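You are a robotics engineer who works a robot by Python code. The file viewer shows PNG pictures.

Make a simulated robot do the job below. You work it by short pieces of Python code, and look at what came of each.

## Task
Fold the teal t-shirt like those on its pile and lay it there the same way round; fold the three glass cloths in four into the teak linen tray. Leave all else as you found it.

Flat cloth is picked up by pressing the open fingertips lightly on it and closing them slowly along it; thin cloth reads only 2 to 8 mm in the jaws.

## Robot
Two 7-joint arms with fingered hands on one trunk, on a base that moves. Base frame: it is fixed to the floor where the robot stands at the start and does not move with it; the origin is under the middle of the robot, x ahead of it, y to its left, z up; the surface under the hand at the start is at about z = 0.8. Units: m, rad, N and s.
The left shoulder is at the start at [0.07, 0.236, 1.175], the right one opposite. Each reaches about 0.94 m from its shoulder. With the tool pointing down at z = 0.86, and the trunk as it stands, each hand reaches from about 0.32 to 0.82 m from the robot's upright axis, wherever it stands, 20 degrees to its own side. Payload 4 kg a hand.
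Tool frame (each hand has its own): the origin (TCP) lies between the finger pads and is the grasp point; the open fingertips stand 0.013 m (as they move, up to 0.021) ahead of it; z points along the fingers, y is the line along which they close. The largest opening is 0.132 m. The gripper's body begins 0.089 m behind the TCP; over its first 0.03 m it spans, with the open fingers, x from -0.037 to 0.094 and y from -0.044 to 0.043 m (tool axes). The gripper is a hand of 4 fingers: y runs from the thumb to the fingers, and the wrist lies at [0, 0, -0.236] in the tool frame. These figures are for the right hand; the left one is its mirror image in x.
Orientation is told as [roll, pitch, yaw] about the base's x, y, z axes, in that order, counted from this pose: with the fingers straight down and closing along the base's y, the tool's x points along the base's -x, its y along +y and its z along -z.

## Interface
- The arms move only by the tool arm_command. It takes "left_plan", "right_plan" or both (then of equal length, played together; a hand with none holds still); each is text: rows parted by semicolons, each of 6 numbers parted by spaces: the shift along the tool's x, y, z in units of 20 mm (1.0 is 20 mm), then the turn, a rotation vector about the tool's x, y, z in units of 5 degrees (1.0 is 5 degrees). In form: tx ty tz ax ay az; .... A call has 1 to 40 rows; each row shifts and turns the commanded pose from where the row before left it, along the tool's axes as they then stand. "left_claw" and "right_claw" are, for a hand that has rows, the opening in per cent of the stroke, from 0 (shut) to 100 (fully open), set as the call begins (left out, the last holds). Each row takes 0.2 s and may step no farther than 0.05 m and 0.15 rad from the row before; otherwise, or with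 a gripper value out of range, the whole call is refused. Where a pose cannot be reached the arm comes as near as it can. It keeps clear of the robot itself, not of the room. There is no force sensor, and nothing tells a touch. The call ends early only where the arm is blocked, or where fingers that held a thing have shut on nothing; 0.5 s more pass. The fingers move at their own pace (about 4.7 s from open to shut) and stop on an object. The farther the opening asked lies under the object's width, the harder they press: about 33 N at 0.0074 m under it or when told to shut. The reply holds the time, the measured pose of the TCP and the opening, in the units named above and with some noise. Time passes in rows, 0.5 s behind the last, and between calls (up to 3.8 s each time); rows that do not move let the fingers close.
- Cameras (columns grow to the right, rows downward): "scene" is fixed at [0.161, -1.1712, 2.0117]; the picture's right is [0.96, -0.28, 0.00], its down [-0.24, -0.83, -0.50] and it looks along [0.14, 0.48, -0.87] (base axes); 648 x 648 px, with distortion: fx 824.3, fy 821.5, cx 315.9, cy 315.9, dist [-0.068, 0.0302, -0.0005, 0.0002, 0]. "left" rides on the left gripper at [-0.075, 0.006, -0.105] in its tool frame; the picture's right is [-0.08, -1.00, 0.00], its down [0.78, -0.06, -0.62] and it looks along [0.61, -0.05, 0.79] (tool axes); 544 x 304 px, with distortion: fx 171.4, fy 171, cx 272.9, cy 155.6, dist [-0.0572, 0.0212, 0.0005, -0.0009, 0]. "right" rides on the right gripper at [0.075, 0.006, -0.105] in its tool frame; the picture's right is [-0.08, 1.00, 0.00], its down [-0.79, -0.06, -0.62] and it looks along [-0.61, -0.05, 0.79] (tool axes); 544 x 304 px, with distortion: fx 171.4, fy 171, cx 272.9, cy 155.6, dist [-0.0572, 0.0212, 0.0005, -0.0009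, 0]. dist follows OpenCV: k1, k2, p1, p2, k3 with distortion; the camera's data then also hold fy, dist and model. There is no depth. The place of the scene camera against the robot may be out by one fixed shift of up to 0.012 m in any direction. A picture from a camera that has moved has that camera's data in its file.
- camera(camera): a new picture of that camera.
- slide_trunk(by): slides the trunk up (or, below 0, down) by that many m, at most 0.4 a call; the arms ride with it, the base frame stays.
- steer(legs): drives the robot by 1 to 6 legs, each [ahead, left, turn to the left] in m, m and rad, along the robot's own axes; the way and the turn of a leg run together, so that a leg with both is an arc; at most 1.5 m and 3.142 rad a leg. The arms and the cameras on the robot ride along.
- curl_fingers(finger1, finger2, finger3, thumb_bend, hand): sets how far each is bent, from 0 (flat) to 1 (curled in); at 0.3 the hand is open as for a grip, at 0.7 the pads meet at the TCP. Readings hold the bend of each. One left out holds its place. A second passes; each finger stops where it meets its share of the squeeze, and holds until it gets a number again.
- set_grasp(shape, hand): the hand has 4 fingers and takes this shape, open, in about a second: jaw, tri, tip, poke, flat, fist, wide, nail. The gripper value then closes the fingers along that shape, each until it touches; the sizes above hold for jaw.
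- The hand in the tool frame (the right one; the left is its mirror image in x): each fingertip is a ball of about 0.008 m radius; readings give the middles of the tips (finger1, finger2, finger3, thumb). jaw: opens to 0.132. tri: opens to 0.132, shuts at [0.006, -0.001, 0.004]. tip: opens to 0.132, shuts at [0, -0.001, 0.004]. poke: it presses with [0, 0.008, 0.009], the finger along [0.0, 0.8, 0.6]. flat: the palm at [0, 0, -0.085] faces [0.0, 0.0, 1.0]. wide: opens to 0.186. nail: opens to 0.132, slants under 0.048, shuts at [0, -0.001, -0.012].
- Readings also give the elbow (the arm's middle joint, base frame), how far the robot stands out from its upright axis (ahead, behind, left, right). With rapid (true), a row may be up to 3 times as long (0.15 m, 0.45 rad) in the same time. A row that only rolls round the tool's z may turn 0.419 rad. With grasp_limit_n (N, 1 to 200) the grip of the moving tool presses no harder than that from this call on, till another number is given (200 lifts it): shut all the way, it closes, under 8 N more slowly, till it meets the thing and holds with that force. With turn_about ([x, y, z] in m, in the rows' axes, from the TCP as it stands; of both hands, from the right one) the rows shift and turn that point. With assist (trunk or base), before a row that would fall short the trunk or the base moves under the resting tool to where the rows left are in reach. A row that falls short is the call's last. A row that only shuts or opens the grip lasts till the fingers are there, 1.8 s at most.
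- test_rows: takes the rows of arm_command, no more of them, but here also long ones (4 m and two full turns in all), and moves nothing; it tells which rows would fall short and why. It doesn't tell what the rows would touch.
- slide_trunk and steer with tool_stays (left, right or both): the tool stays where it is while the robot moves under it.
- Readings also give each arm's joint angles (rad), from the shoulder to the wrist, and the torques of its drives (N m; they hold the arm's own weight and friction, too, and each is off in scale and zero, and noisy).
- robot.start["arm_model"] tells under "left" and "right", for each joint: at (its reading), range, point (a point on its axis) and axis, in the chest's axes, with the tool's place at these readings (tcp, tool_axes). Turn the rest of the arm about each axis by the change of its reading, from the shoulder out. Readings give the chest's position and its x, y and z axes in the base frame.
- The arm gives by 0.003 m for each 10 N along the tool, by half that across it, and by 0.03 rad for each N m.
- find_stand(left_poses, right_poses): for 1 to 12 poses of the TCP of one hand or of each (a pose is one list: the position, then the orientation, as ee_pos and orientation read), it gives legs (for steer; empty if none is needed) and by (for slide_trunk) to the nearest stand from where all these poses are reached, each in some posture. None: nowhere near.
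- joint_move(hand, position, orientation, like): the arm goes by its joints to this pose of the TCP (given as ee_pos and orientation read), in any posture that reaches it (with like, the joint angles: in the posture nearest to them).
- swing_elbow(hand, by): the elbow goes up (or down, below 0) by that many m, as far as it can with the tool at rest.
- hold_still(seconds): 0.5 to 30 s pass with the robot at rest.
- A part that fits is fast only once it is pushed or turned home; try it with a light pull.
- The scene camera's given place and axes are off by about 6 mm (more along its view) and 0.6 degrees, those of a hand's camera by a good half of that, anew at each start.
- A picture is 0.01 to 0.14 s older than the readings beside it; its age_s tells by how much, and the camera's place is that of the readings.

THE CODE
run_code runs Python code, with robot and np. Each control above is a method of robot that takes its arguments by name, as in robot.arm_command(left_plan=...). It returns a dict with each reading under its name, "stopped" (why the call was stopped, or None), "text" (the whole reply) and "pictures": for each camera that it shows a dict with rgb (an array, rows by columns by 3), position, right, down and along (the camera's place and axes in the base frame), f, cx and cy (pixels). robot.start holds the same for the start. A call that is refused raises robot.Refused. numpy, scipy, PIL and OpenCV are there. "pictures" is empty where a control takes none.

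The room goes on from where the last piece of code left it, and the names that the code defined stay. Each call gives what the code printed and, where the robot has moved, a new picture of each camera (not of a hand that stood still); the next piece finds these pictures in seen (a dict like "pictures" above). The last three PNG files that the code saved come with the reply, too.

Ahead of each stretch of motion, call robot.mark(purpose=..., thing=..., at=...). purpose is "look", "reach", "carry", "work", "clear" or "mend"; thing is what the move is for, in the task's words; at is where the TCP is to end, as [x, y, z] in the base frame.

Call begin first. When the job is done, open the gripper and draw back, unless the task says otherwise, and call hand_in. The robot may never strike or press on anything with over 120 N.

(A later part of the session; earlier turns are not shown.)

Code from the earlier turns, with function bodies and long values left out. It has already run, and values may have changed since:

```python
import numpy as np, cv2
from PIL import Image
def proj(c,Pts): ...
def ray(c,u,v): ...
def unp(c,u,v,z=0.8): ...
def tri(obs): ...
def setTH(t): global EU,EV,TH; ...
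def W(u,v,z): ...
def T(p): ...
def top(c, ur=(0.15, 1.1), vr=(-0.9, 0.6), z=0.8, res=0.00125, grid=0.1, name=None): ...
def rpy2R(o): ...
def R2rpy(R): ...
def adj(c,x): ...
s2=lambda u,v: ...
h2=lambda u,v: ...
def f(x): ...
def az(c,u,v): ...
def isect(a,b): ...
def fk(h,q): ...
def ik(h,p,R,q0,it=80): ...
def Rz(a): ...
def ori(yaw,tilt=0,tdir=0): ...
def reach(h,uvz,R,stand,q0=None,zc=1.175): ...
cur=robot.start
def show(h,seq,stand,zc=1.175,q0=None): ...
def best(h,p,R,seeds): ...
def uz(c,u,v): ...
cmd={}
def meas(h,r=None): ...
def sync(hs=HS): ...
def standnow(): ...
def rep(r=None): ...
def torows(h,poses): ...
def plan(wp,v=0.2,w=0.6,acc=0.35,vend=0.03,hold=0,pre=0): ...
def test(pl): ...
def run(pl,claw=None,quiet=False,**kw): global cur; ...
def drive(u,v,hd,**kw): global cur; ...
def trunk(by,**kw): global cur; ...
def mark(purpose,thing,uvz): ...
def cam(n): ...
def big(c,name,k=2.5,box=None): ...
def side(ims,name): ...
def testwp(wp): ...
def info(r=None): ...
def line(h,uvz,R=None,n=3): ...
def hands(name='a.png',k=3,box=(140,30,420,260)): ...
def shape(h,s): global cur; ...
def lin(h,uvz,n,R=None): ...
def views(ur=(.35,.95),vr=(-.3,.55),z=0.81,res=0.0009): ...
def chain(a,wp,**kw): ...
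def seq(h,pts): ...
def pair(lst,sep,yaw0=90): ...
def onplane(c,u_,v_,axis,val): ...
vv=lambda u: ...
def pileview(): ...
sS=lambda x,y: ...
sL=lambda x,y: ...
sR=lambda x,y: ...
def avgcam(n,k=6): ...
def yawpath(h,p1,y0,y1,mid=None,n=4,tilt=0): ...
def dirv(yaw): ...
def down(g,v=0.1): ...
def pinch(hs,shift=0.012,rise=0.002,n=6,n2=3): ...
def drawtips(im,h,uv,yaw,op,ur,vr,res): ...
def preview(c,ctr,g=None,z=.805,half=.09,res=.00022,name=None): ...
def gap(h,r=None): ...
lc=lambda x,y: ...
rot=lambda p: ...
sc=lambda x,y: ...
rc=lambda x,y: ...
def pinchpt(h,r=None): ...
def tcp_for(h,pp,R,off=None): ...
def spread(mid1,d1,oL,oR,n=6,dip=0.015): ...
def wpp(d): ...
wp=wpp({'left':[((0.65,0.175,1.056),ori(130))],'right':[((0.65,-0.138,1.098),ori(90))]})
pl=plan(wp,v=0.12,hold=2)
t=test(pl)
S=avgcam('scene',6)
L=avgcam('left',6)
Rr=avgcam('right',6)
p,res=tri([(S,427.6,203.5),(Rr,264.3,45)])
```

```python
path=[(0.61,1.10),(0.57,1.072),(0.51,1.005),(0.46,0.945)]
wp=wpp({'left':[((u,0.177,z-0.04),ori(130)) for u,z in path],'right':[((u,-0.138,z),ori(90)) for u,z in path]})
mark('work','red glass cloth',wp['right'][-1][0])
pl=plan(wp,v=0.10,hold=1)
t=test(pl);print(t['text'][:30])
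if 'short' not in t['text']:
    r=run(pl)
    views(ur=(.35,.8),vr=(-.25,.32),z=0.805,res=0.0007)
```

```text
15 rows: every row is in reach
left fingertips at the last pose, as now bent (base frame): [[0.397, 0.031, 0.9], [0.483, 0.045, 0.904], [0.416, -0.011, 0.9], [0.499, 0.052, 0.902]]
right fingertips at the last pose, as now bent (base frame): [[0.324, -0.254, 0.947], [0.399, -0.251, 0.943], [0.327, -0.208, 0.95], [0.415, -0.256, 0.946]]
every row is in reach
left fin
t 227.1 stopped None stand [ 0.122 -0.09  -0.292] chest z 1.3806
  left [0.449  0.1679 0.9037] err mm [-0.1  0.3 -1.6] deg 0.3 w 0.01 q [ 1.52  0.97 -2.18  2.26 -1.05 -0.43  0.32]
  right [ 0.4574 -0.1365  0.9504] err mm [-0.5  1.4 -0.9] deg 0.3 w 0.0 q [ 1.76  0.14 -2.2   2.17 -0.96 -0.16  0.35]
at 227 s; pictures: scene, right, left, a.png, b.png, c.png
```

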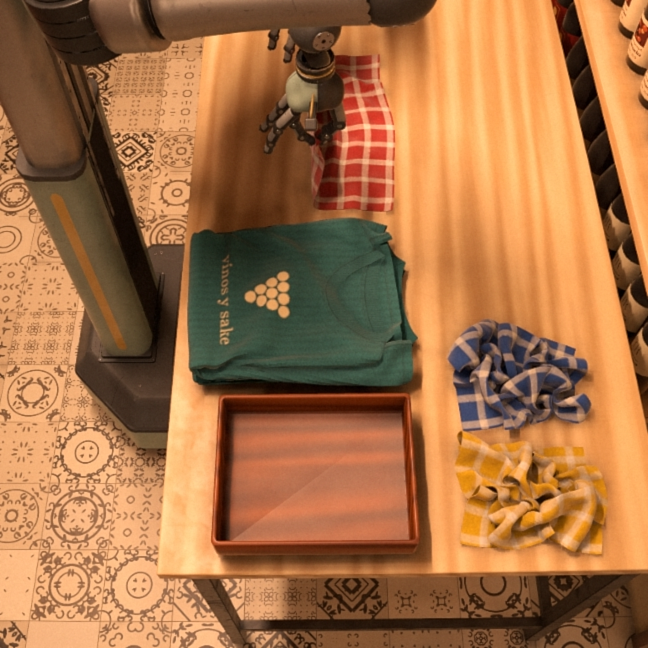

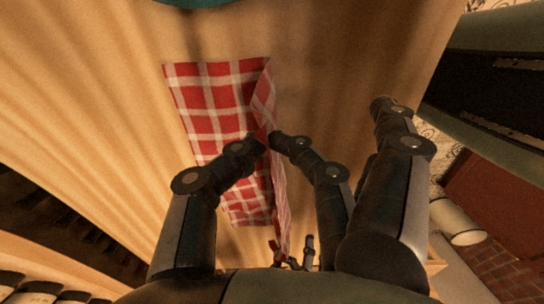

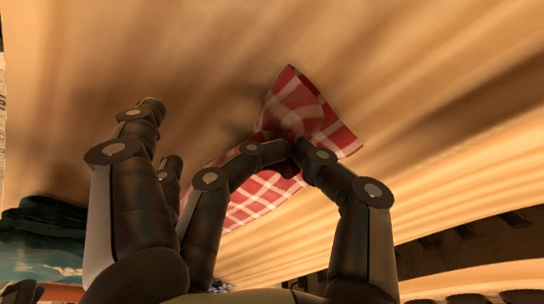

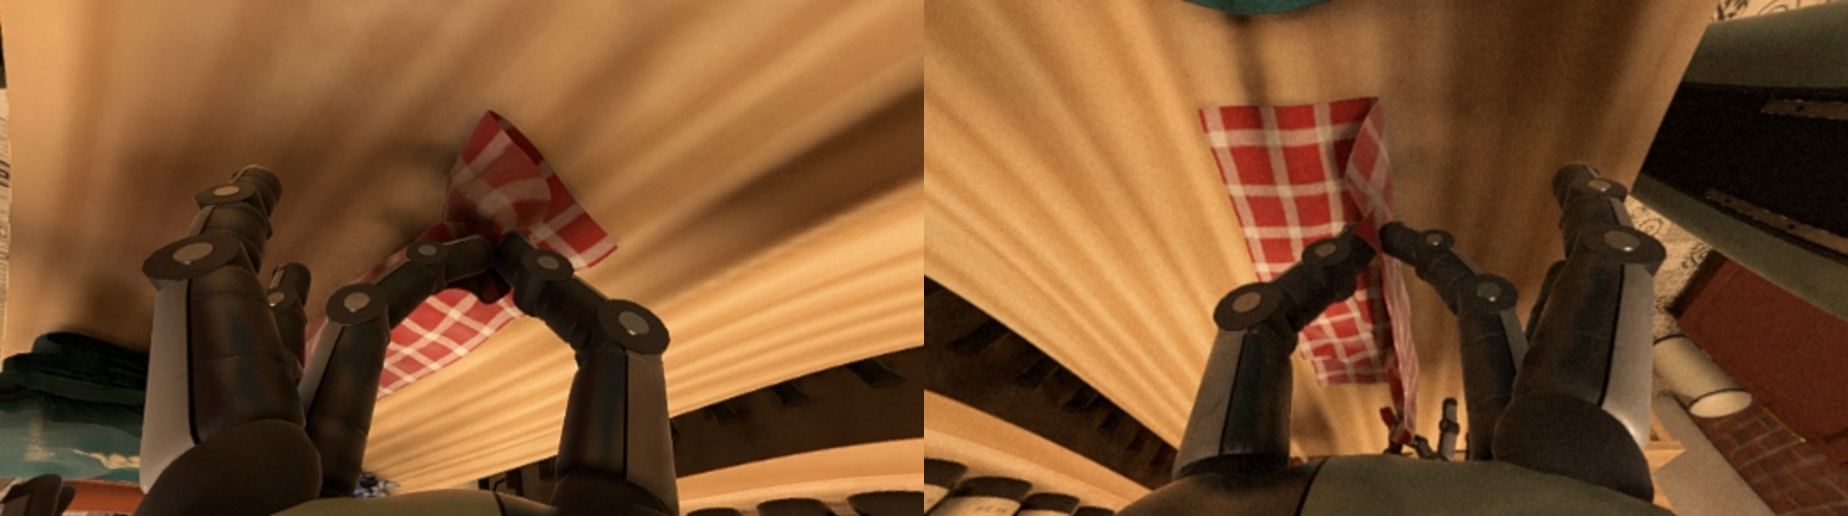

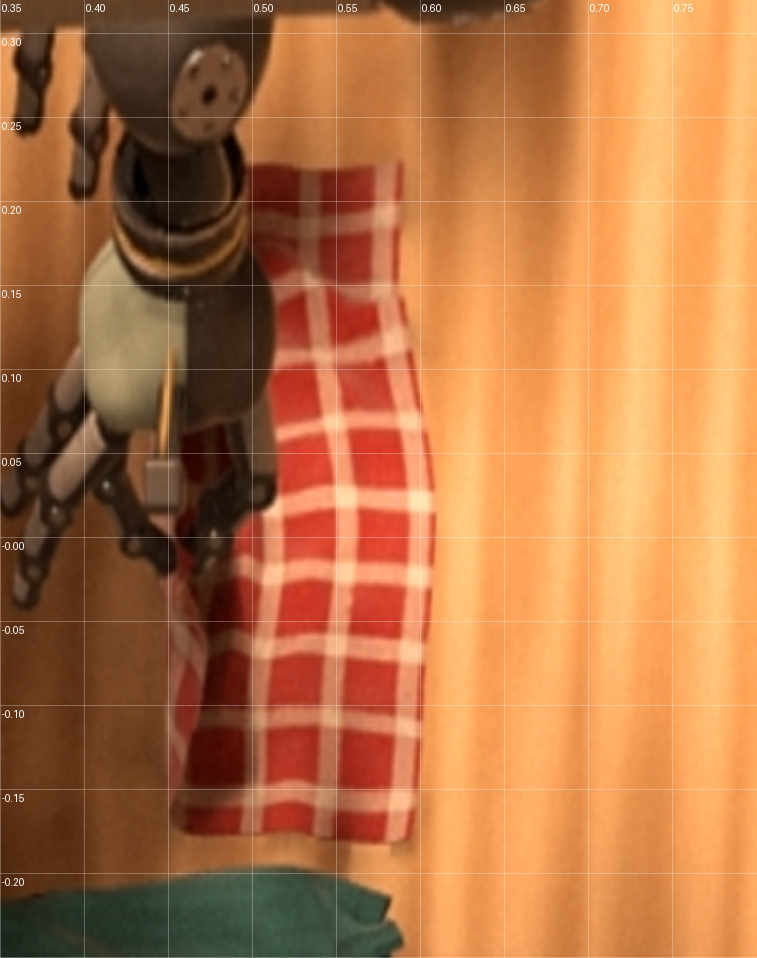

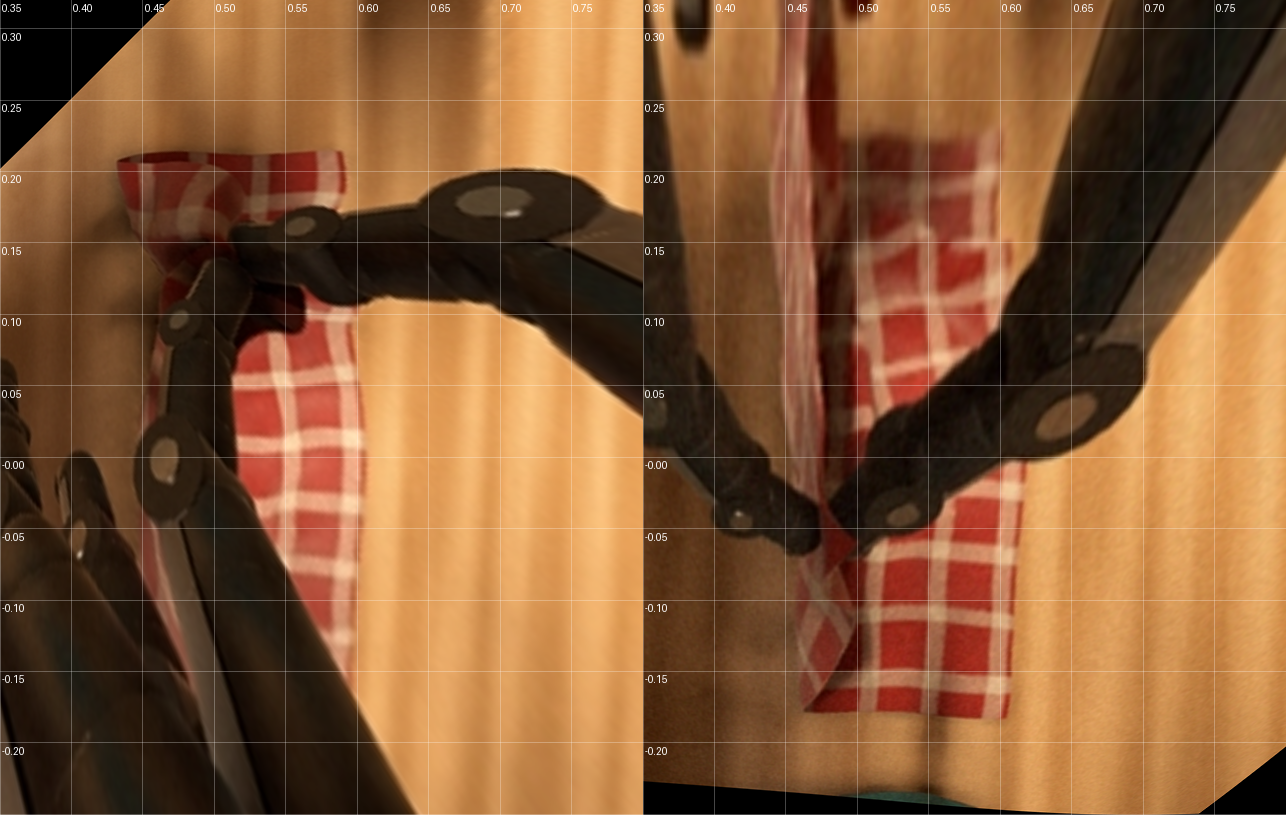

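```python
wp=wpp({'left':[((0.478,0.172,0.888),ori(128,5,215)),((0.503,0.166,0.862),ori(125,10,212)),((0.522,0.163,0.84),ori(122,15,210))],
        'right':[((0.50,-0.146,0.917),ori(90,7,180)),((0.545,-0.154,0.873),ori(90,14,180)),((0.572,-0.158,0.84),ori(90,20,180))]})
mark('work','red glass cloth',wp['right'][-1][0])
pl=plan(wp,v=0.09,hold=1)
t=test(pl);print(t['text'][:30])
if 'short' not in t['text']:
    r=run(pl)
    views(ur=(.38,.72),vr=(-.25,.30),z=0.807,res=0.0006)
```

```text
11 rows: every row is in reach
left fingertips at the last pose, as now bent (base frame): [[0.454, 0.015, 0.86], [0.539, 0.017, 0.841], [0.467, -0.029, 0.859], [0.554, 0.021, 0.835]]
right fingertips at the last pose, as now bent (base frame): [[0.432, -0.305, 0.87], [0.502, -0.301, 0.841], [0.437, -0.259, 0.876], [0.517, -0.305, 0.838]]
every row is in reach
left fin
t 230.1 stopped None stand [ 0.122 -0.09  -0.292] chest z 1.3812
  left [0.5102 0.1555 0.8428] err mm [-0.2  0.  -1.3] deg 0.4 w 0.01 q [ 1.41  0.81 -2.14  1.78 -0.94  0.02 -0.09]
  right [ 0.5711 -0.1571  0.8464] err mm [-1.2  0.8 -0.3] deg 0.5 w 0.0 q [ 1.44  0.12 -2.21  1.29 -1.03  0.36 -0.37]
at 230 s; pictures: scene, right, left, a.png, b.png, c.png
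```

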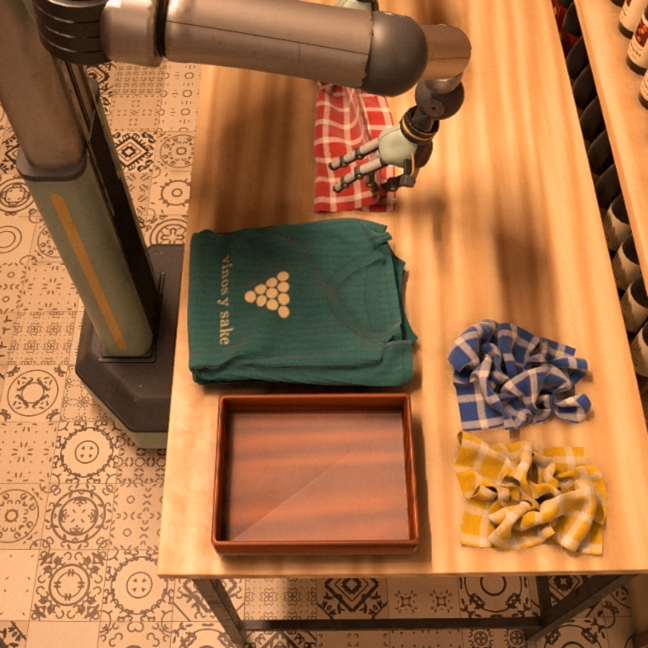

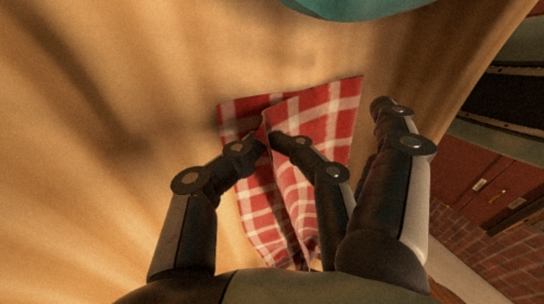

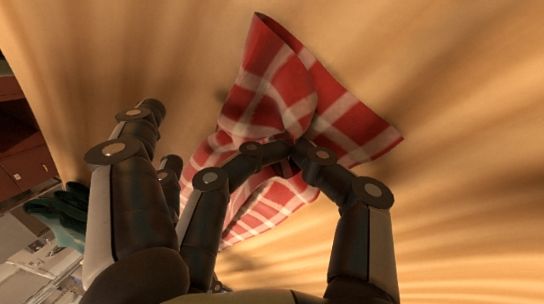

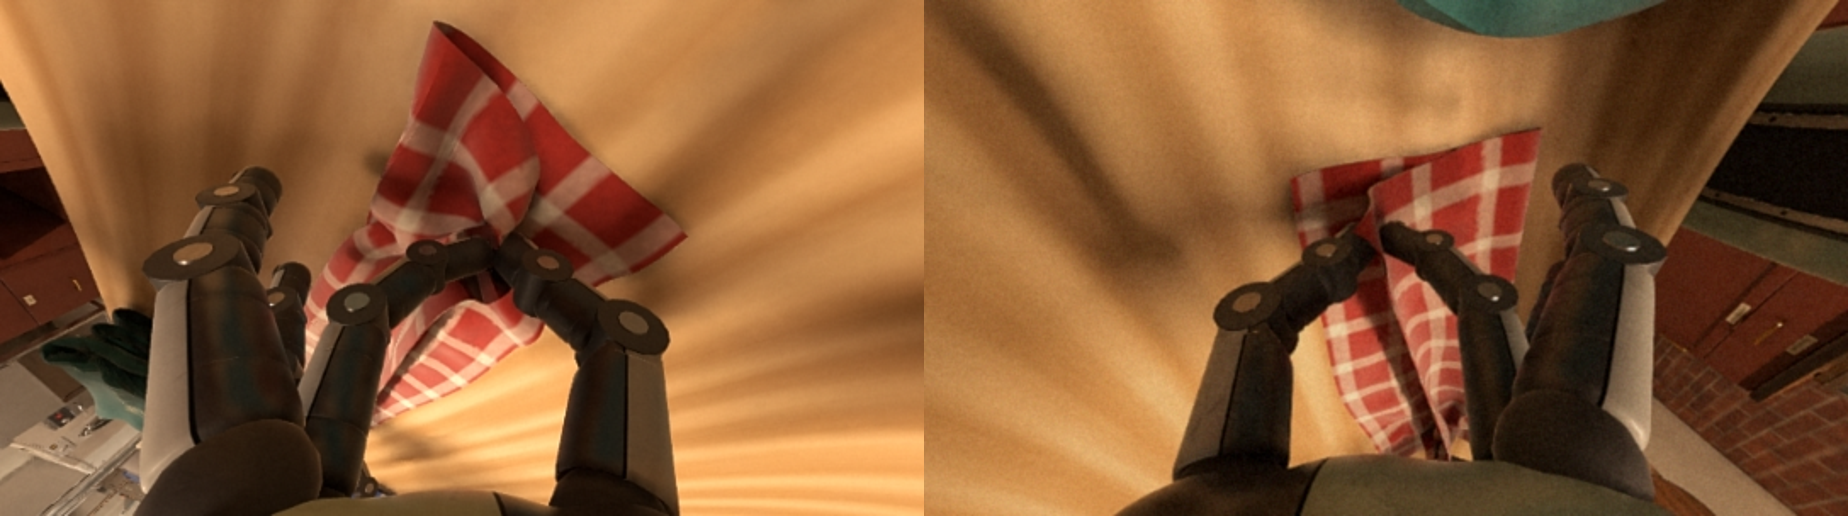

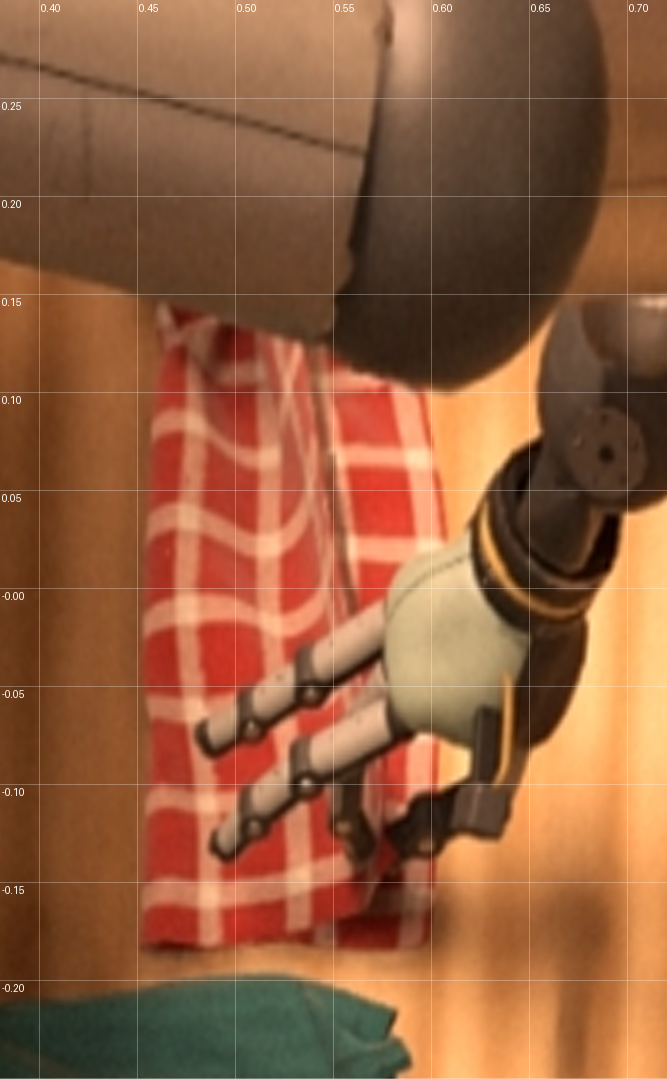

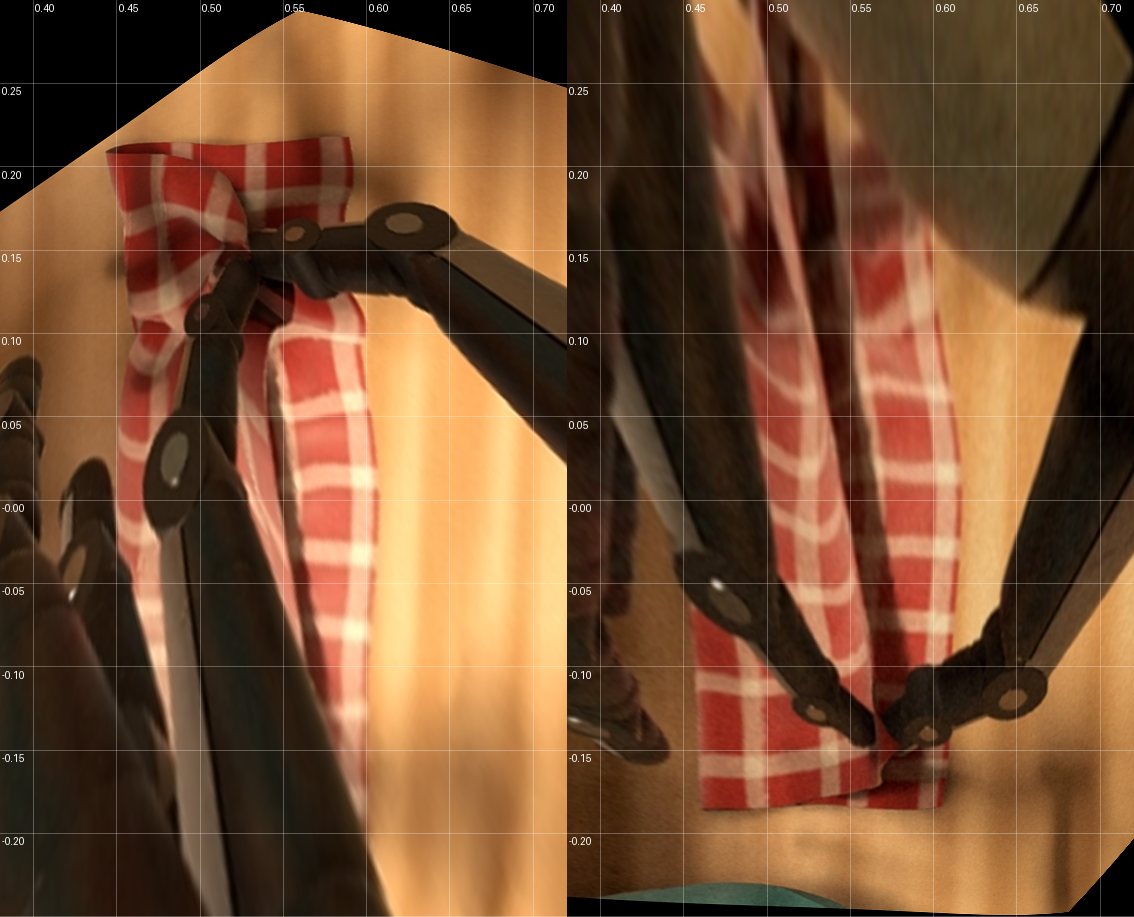

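```python
RL=ori(122,18,212);RR=ori(90,22,180)
wp=wpp({'left':[((0.532,0.166,0.829),RL)],'right':[((0.583,-0.159,0.829),RR)]})
r=run(plan(wp,v=0.05))
pL=T(cmd['left'][0]);pR=T(cmd['right'][0])
mark('clear','red glass cloth',tuple(pR+[0.09,0,0.09]))
wp={'left':[(tuple(pL+[0.03,0.018,0.002]),RL),(tuple(pL+[0.065,0.038,0.012]),RL),(tuple(pL+[0.09,0.05,0.10]),ori(105,8,200))],
    'right':[(tuple(pR+[0.025,0,0.002]),RR),(tuple(pR+[0.045,0,0.015]),RR),(tuple(pR+[0.06,0,0.10]),ori(90,8,180))]}
pl=plan(wp,v=0.08,pre=4)
r=run(pl,claw={'left':0.032,'right':0.028})
views(ur=(.38,.72),vr=(-.25,.30),z=0.807,res=0.0006)
```

```text
t 234.4 stopped None stand [ 0.122 -0.09  -0.292] chest z 1.3813
  left [0.5206 0.1587 0.8332] err mm [-0.   0.  -0.6] deg 0.1 w 0.01 q [ 1.39  0.78 -2.14  1.67 -0.93  0.12 -0.15]
  right [ 0.5834 -0.1587  0.8347] err mm [-0.   0.2 -1. ] deg 0.4 w 0.0 q [ 1.4   0.07 -2.21  1.14 -1.07  0.44 -0.46]
t 238.7 stopped None stand [ 0.122 -0.09  -0.292] chest z 1.3809
  left [0.6103 0.2093 0.9324] err mm [-0.3  0.7 -1.4] deg 0.3 w 0.031 q [ 1.68  0.8  -2.19  1.68 -1.07  0.15 -0.45]
  right [ 0.6423 -0.1578  0.935 ] err mm [-1.2  1.1 -0.7] deg 0.4 w 0.029 q [ 1.59  0.2  -2.06  1.41 -1.15  0.22 -0.36]
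at 239 s; pictures: scene, right, left, a.png, b.png, c.png
```

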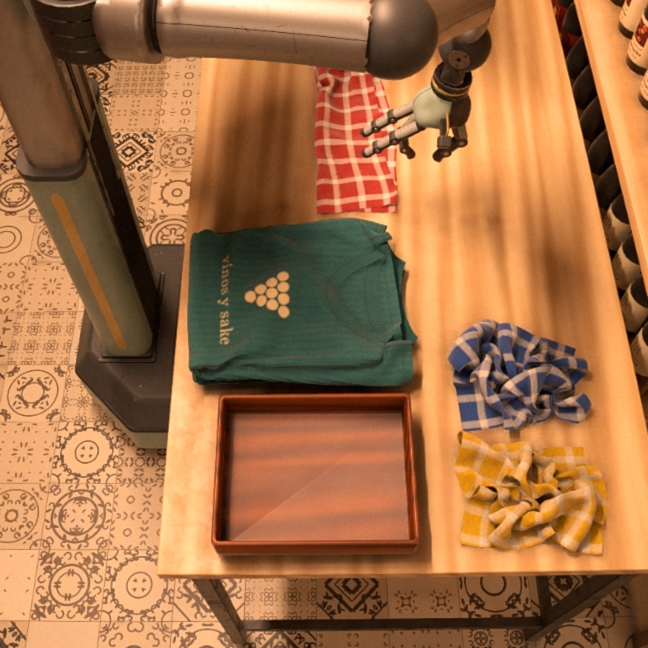

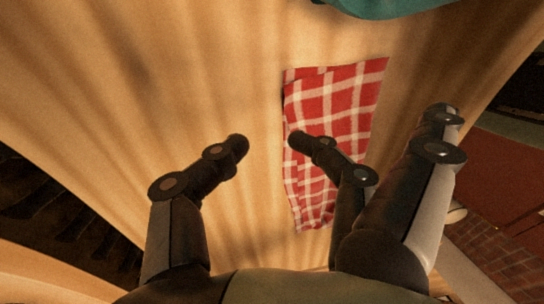

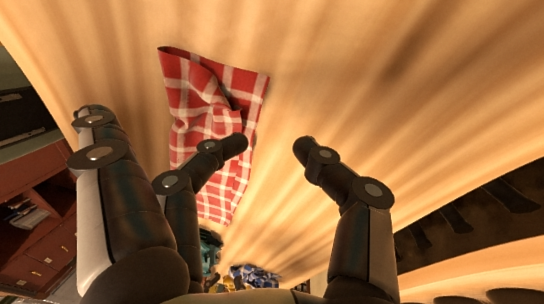

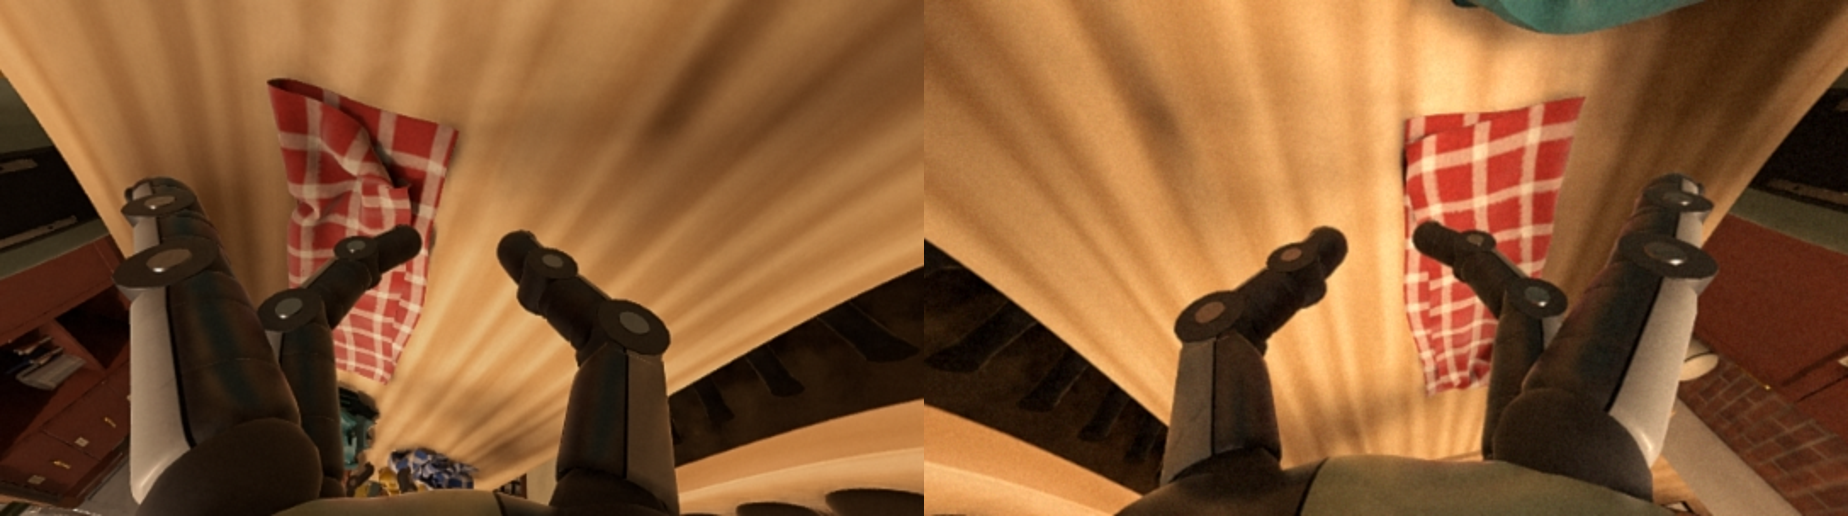

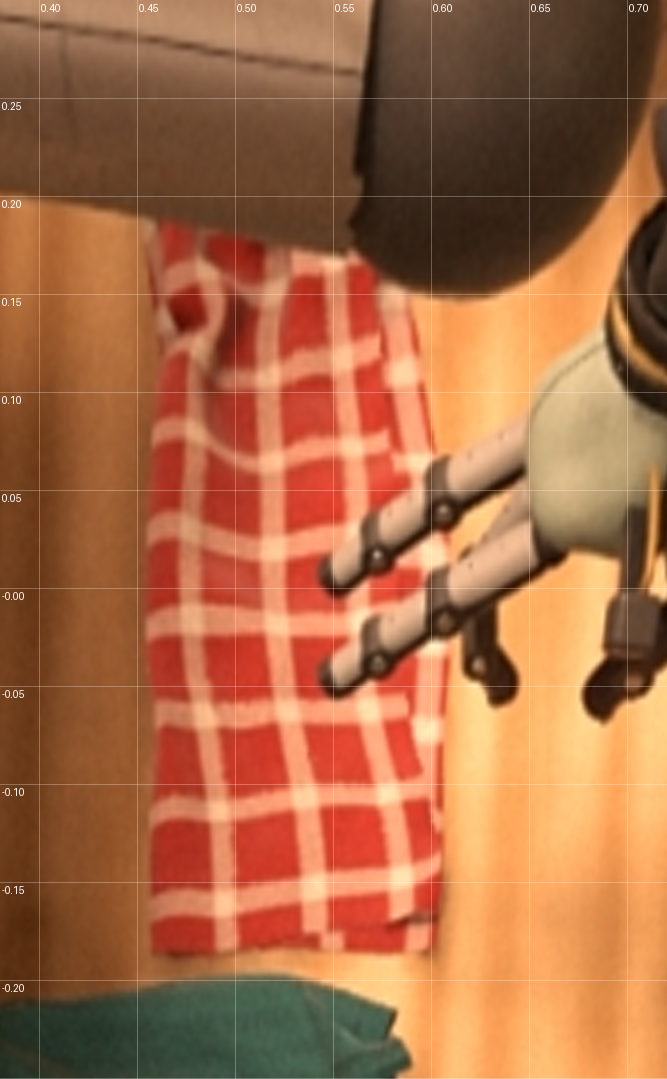

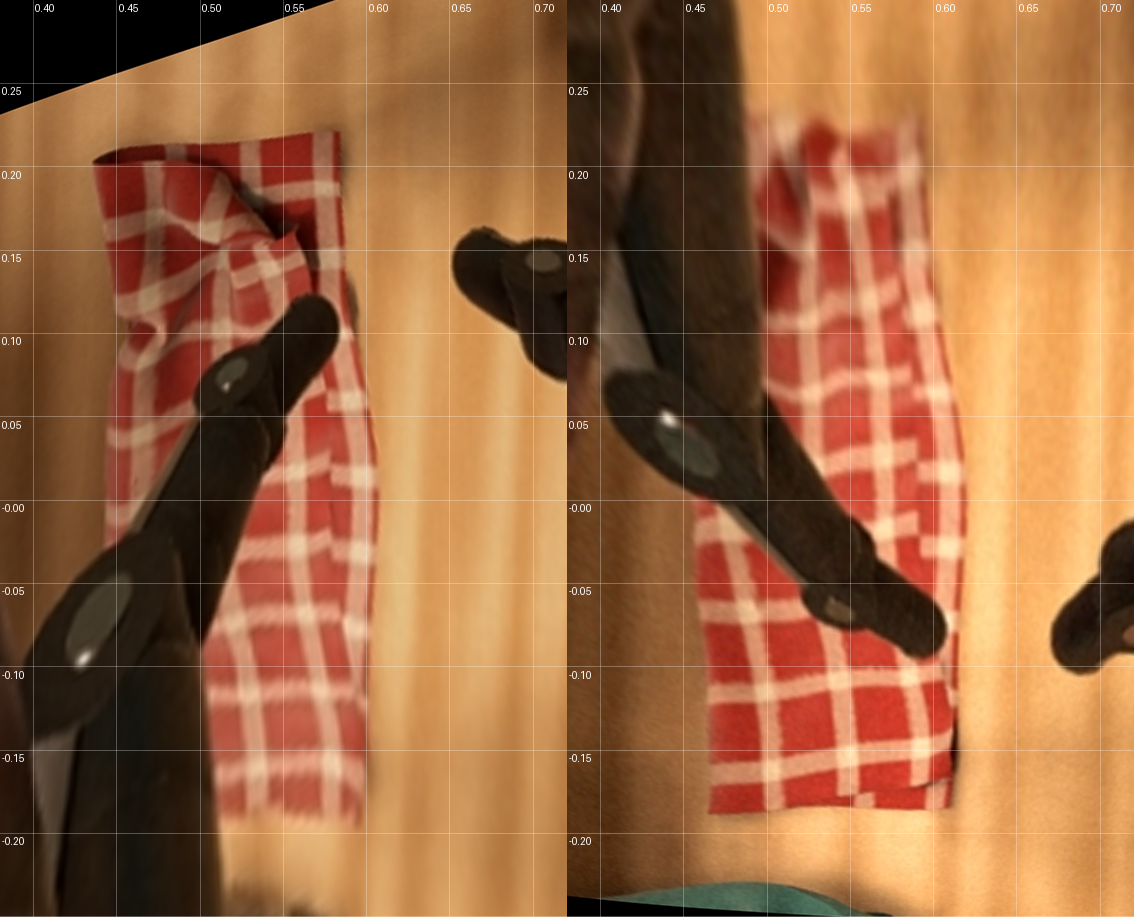

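```python
S=avgcam('scene',6);L=avgcam('left',8);Rr=avgcam('right',8)
big(L,'l.png',8,(150,35,280,175))
top(L,ur=(.42,.62),vr=(.03,.25),z=0.812,res=.00022,grid=.02,name='t.png')
big(Rr,'r.png',12,(275,165,350,240))
```

```text
at 239 s; pictures: l.png, t.png, r.png
```

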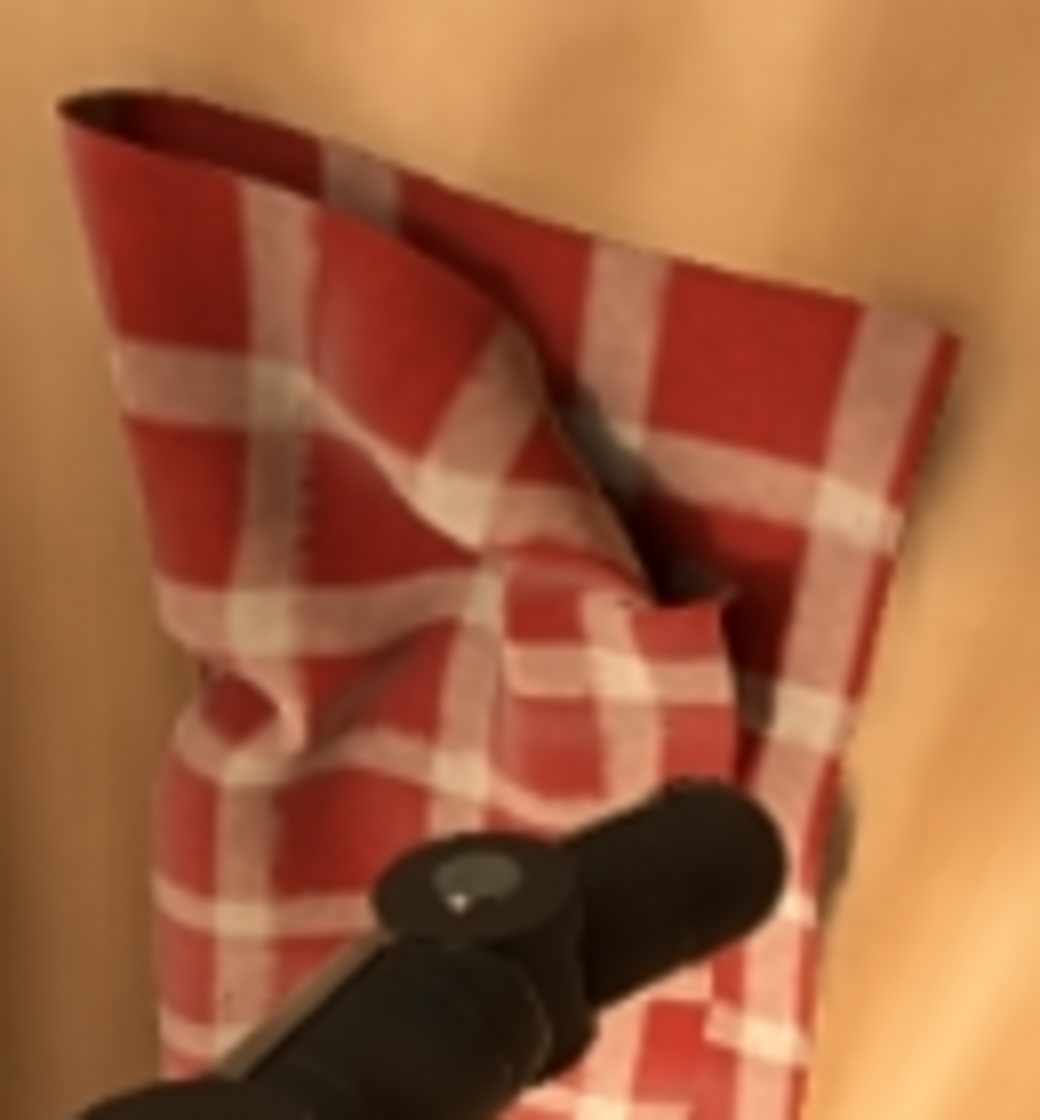

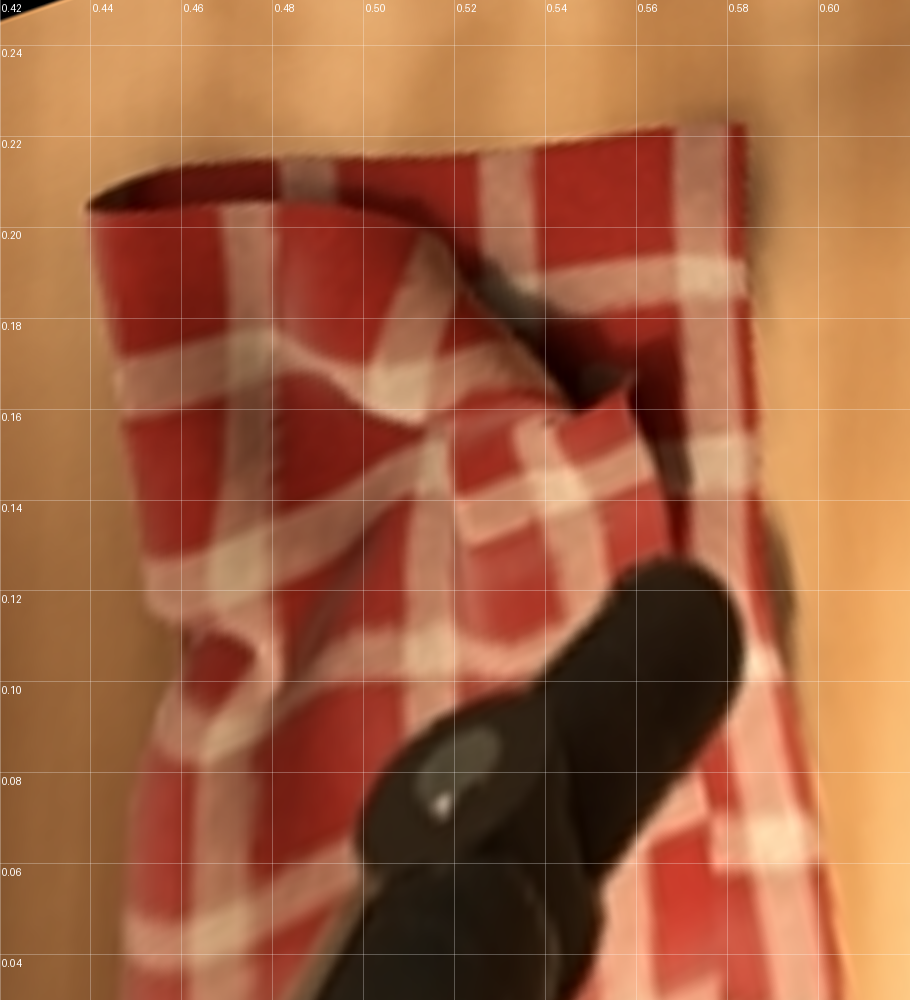

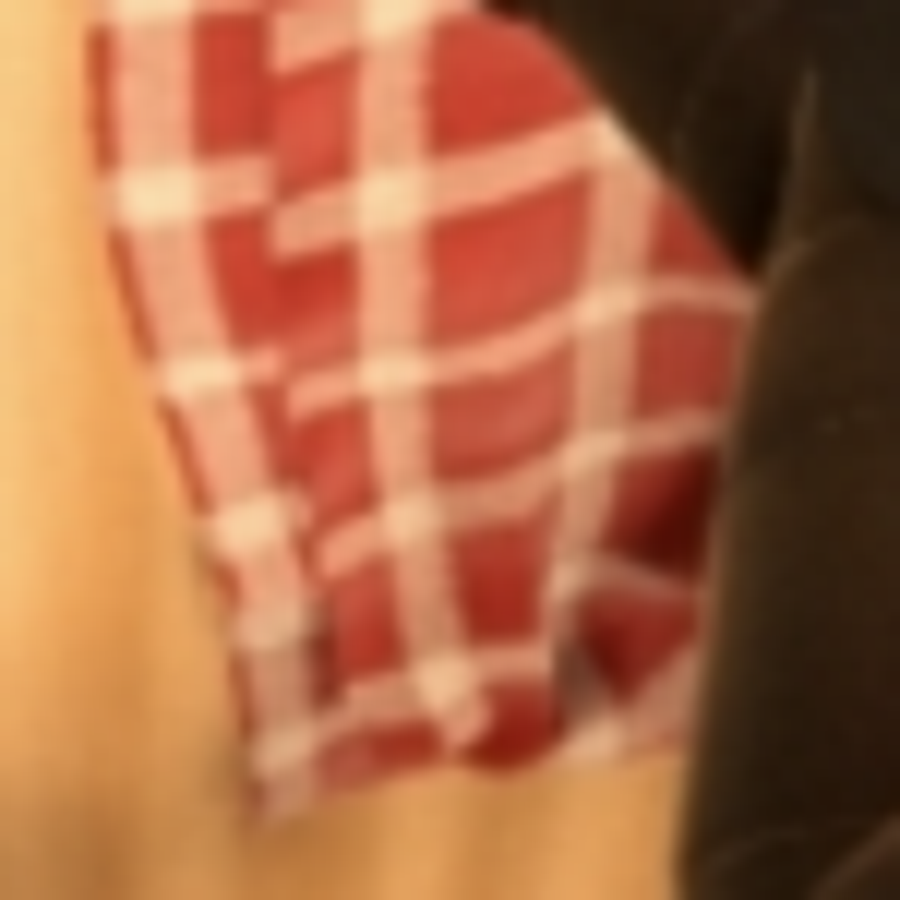

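```python
lc=lambda x,y:(L,150+x/8-.5,35+y/8-.5); rc=lambda x,y:(Rr,275+x/12-.5,165+y/12-.5)
for nm,a_,b in [('2/7',(625,675),(445,685)),('2/edge',(728,680),(348,705)),('7 end',(603,597),(465,738)),('3/6',(462,778),(595,455)),('2/6',(480,590),(575,578)),('bot corner',(958,340),(258,822)),('bot 1/1',(852,515),(283,750)),('bot 2/1',(808,722),(272,628)),('1/6',(455,505),(595,742)),('3/7',(600,815),(412,520))]:
    p,res=tri([lc(*a_),rc(*b)]);print(nm,T(p).round(4),np.round(res[0],4))
big(S,'s.png',10,(305,55,395,115))
```

```text
2/7 [0.5521 0.1529 0.8257] 0.0052
2/edge [0.5703 0.1578 0.8232] 0.0062
7 end [0.5475 0.1684 0.8296] 0.0058
3/6 [0.5201 0.1069 0.8107] 0.0053
2/6 [0.5192 0.1496 0.81  ] 0.0054
bot corner [0.5875 0.2224 0.8104] 0.0042
bot 1/1 [0.5812 0.1899 0.8124] 0.0057
bot 2/1 [0.5837 0.1466 0.8094] 0.0054
1/6 [0.521  0.176  0.8319] 0.0046
3/7 [0.5536 0.1133 0.8139] 0.009
at 239 s; pictures: s.png
```

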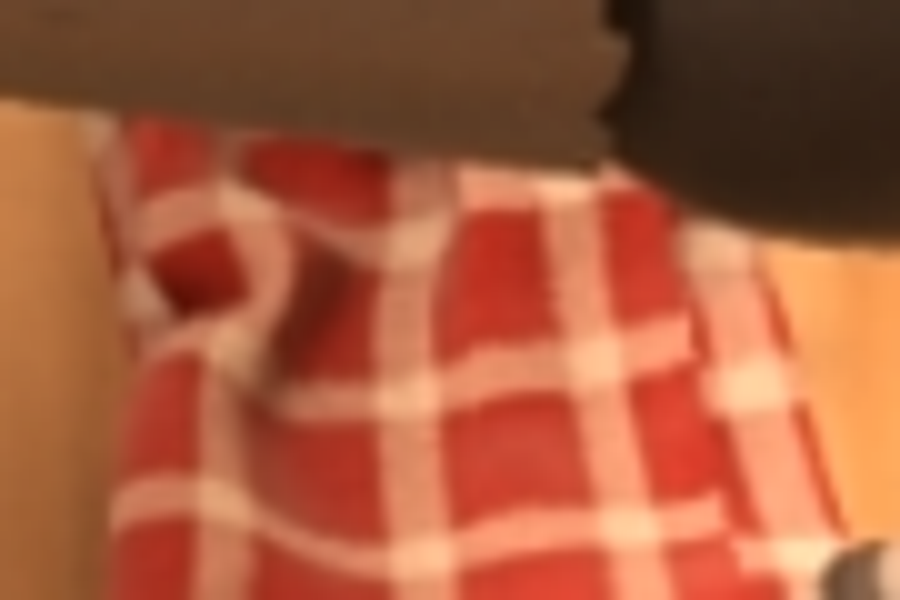

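```python
def tool_pt(c,h,px,py,xt=0):
    p,R=meas(h);o,d=ray(c,px,py);o=R.T@(o-p);d=R.T@d;return o+d*(xt-o[0])/d[0]
for q in [(303,147),(326,155),(372,190),(238,142),(207,146),(168,181)]:
    print(q,tool_pt(L,'left',*q,0).round(3),tool_pt(L,'left',*q,-0.009).round(3))
print(np.array(cur['left_fingertips']),cur['left_bend'])
```

```text
(303, 147) [ 0.    -0.024  0.004] [-0.009 -0.02  -0.009]
(326, 155) [ 0.    -0.04  -0.005] [-0.009 -0.035 -0.017]
(372, 190) [ 0.    -0.061 -0.037] [-0.009 -0.053 -0.045]
(238, 142) [0.    0.027 0.005] [-0.009  0.024 -0.008]
(207, 146) [ 0.     0.048 -0.003] [-0.009  0.043 -0.015]
(168, 181) [ 0.     0.059 -0.039] [-0.009  0.053 -0.047]
[[-0.0232  0.1011 -0.0112]
 [-0.0003  0.024   0.0062]
 [ 0.023   0.1024 -0.0115]
 [-0.0005 -0.026   0.0036]] [0.02, 0.6, 0.01, 0.61]
at 239 s; pictures: none, as the robot has not moved
```

```python
for q,z in [((728,680),0.823),((718,603),0.828),((733,585),0.81)]: print(T(unp(L,150+q[0]/8-.5,35+q[1]/8-.5,z)).round(4))
th=np.array([-0.0005,-0.031,0.0036]);RT=ori(90,40,180)
tp=lambda p,R=RT:(tcp_for('left',p,R,th),R)
mark('mend','red glass cloth',tp((0.548,0.156,0.8175))[0])
pl=plan({'left':[tp((0.615,0.17,0.86),ori(94,30,184)),tp((0.59,0.156,0.823)),tp((0.572,0.156,0.8175))]},v=0.09,vend=0.02)
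t=test(pl);print(t['text'][:30])
if 'short' not in t['text']:
    r=run(pl,claw={'left':0.042})
    print(T(meas('left')[0]+meas('left')[1]@np.array(cur['left_fingertips'])[3]))
    L=avgcam('left',4);Rr=avgcam('right',4)
    big(L,'l.png',5,(170,40,390,230));big(Rr,'r.png',10,(255,165,350,250))
```

```text
[0.564  0.1564 0.823 ]
[0.56   0.1727 0.828 ]
[0.5585 0.1675 0.81  ]
9 rows: every row is in reach
left fingertips at the last pose, as now bent (base frame): [[0.511, 0.045, 0.912], [0.551, 0.01, 0.85], [0.498, 0.001, 0.913], [0.589, 0.0, 0.819]]
every row is in reach
left fin
t 241.5 stopped None stand [ 0.122 -0.09  -0.292] chest z 1.3809
  left [0.5506 0.1559 0.8387] err mm [ 0.   0.4 -1.5] deg 0.2 w 0.0408 q [ 1.34  0.22 -2.41  0.91 -1.28  0.8  -0.96]
  right [ 0.6429 -0.1585  0.935 ] err mm [-0.6  0.4 -0.7] deg 0.4 w 0.029 q [ 1.59  0.2  -2.05  1.41 -1.15  0.22 -0.36]
[0.57149835 0.15562891 0.81539181]
at 242 s; pictures: scene, left, l.png, r.png
```

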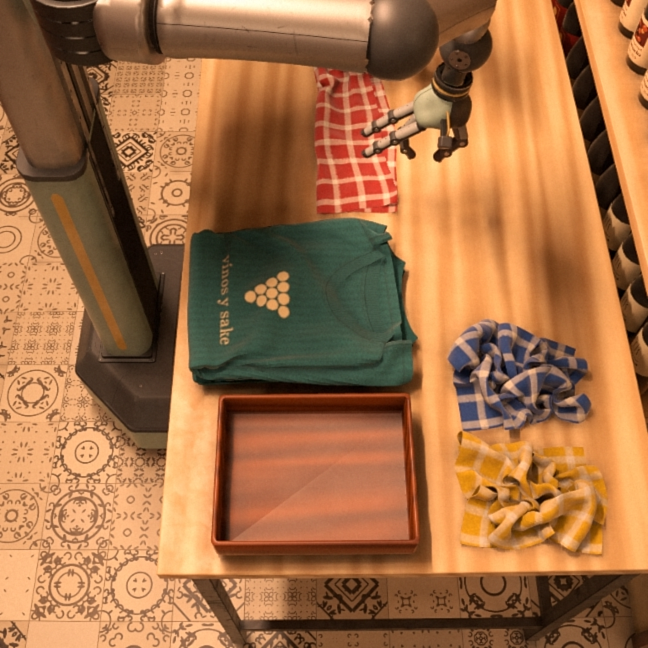

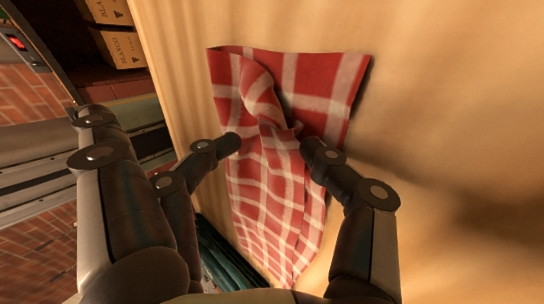

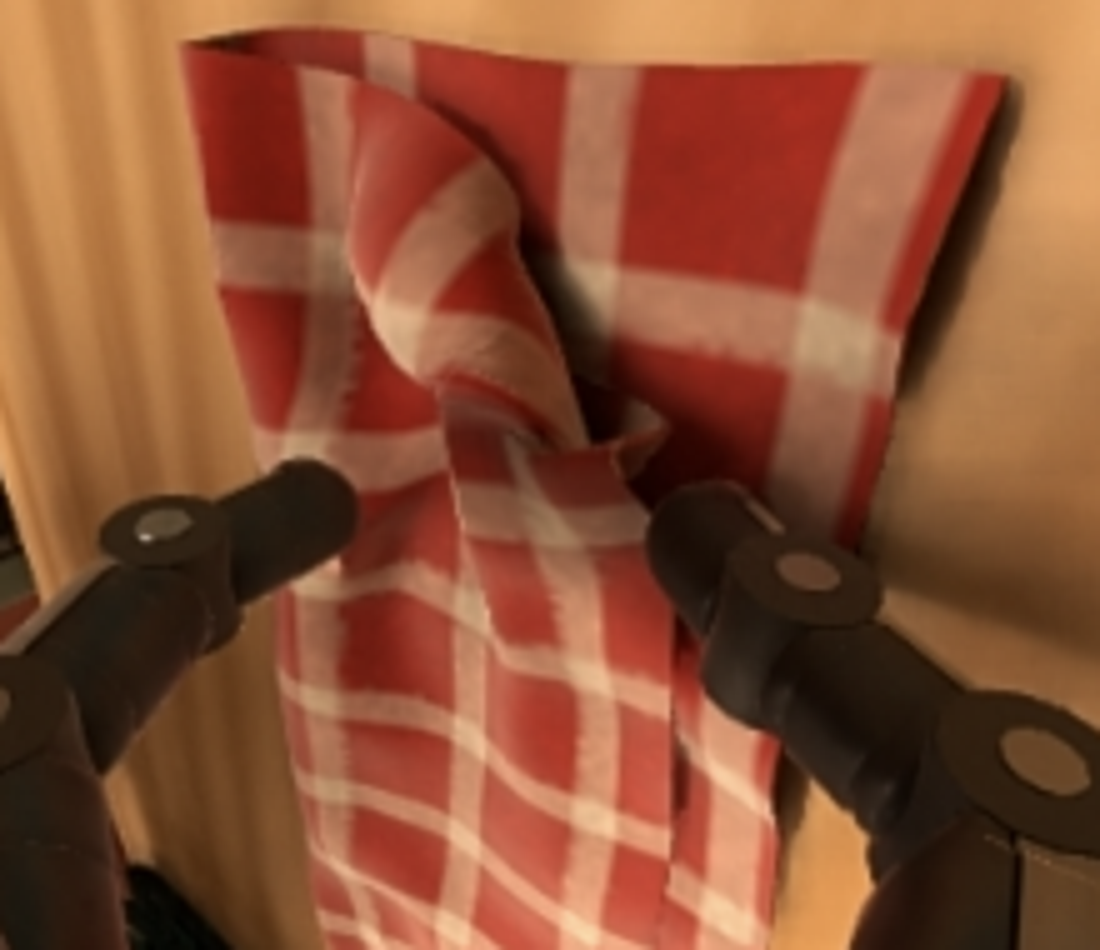

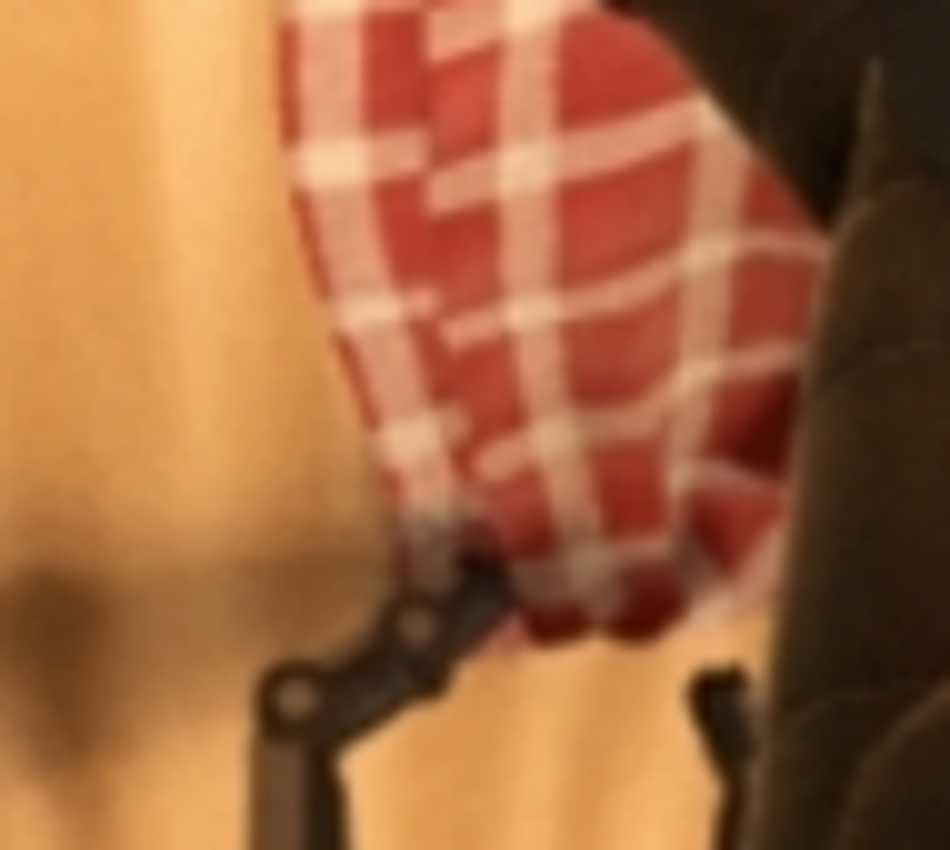

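```python
L=avgcam('left',12)
a=L['rgb'][85:175,235:335].astype(float)/255
a=(np.clip(a*1.25,0,1)**0.6*255).astype(np.uint8)
Image.fromarray(a).resize((1100,990),Image.LANCZOS).save('l.png')
for q in [(665,425),(615,450),(580,385),(585,448),(650,510),(520,215),(410,345),(555,515)]:
    print(q,[T(unp(L,170+q[0]/5-.5,40+q[1]/5-.5,z)).round(3) for z in (0.808,0.818,0.828)])
```

```text
(665, 425) [array([0.555, 0.167, 0.808]), array([0.56 , 0.172, 0.818]), array([0.565, 0.178, 0.828])]
(615, 450) [array([0.547, 0.158, 0.808]), array([0.552, 0.165, 0.818]), array([0.558, 0.171, 0.828])]
(580, 385) [array([0.538, 0.167, 0.808]), array([0.544, 0.173, 0.818]), array([0.551, 0.178, 0.828])]
(585, 448) [array([0.541, 0.156, 0.808]), array([0.547, 0.163, 0.818]), array([0.553, 0.169, 0.828])]
(650, 510) [array([0.556, 0.15 , 0.808]), array([0.561, 0.157, 0.818]), array([0.566, 0.164, 0.828])]
(520, 215) [array([0.522, 0.192, 0.808]), array([0.53 , 0.196, 0.818]), array([0.538, 0.199, 0.828])]
(410, 345) [array([0.496, 0.161, 0.808]), array([0.506, 0.167, 0.818]), array([0.516, 0.173, 0.828])]
(555, 515) [array([0.536, 0.139, 0.808]), array([0.543, 0.147, 0.818]), array([0.549, 0.155, 0.828])]
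at 242 s; pictures: l.png
```

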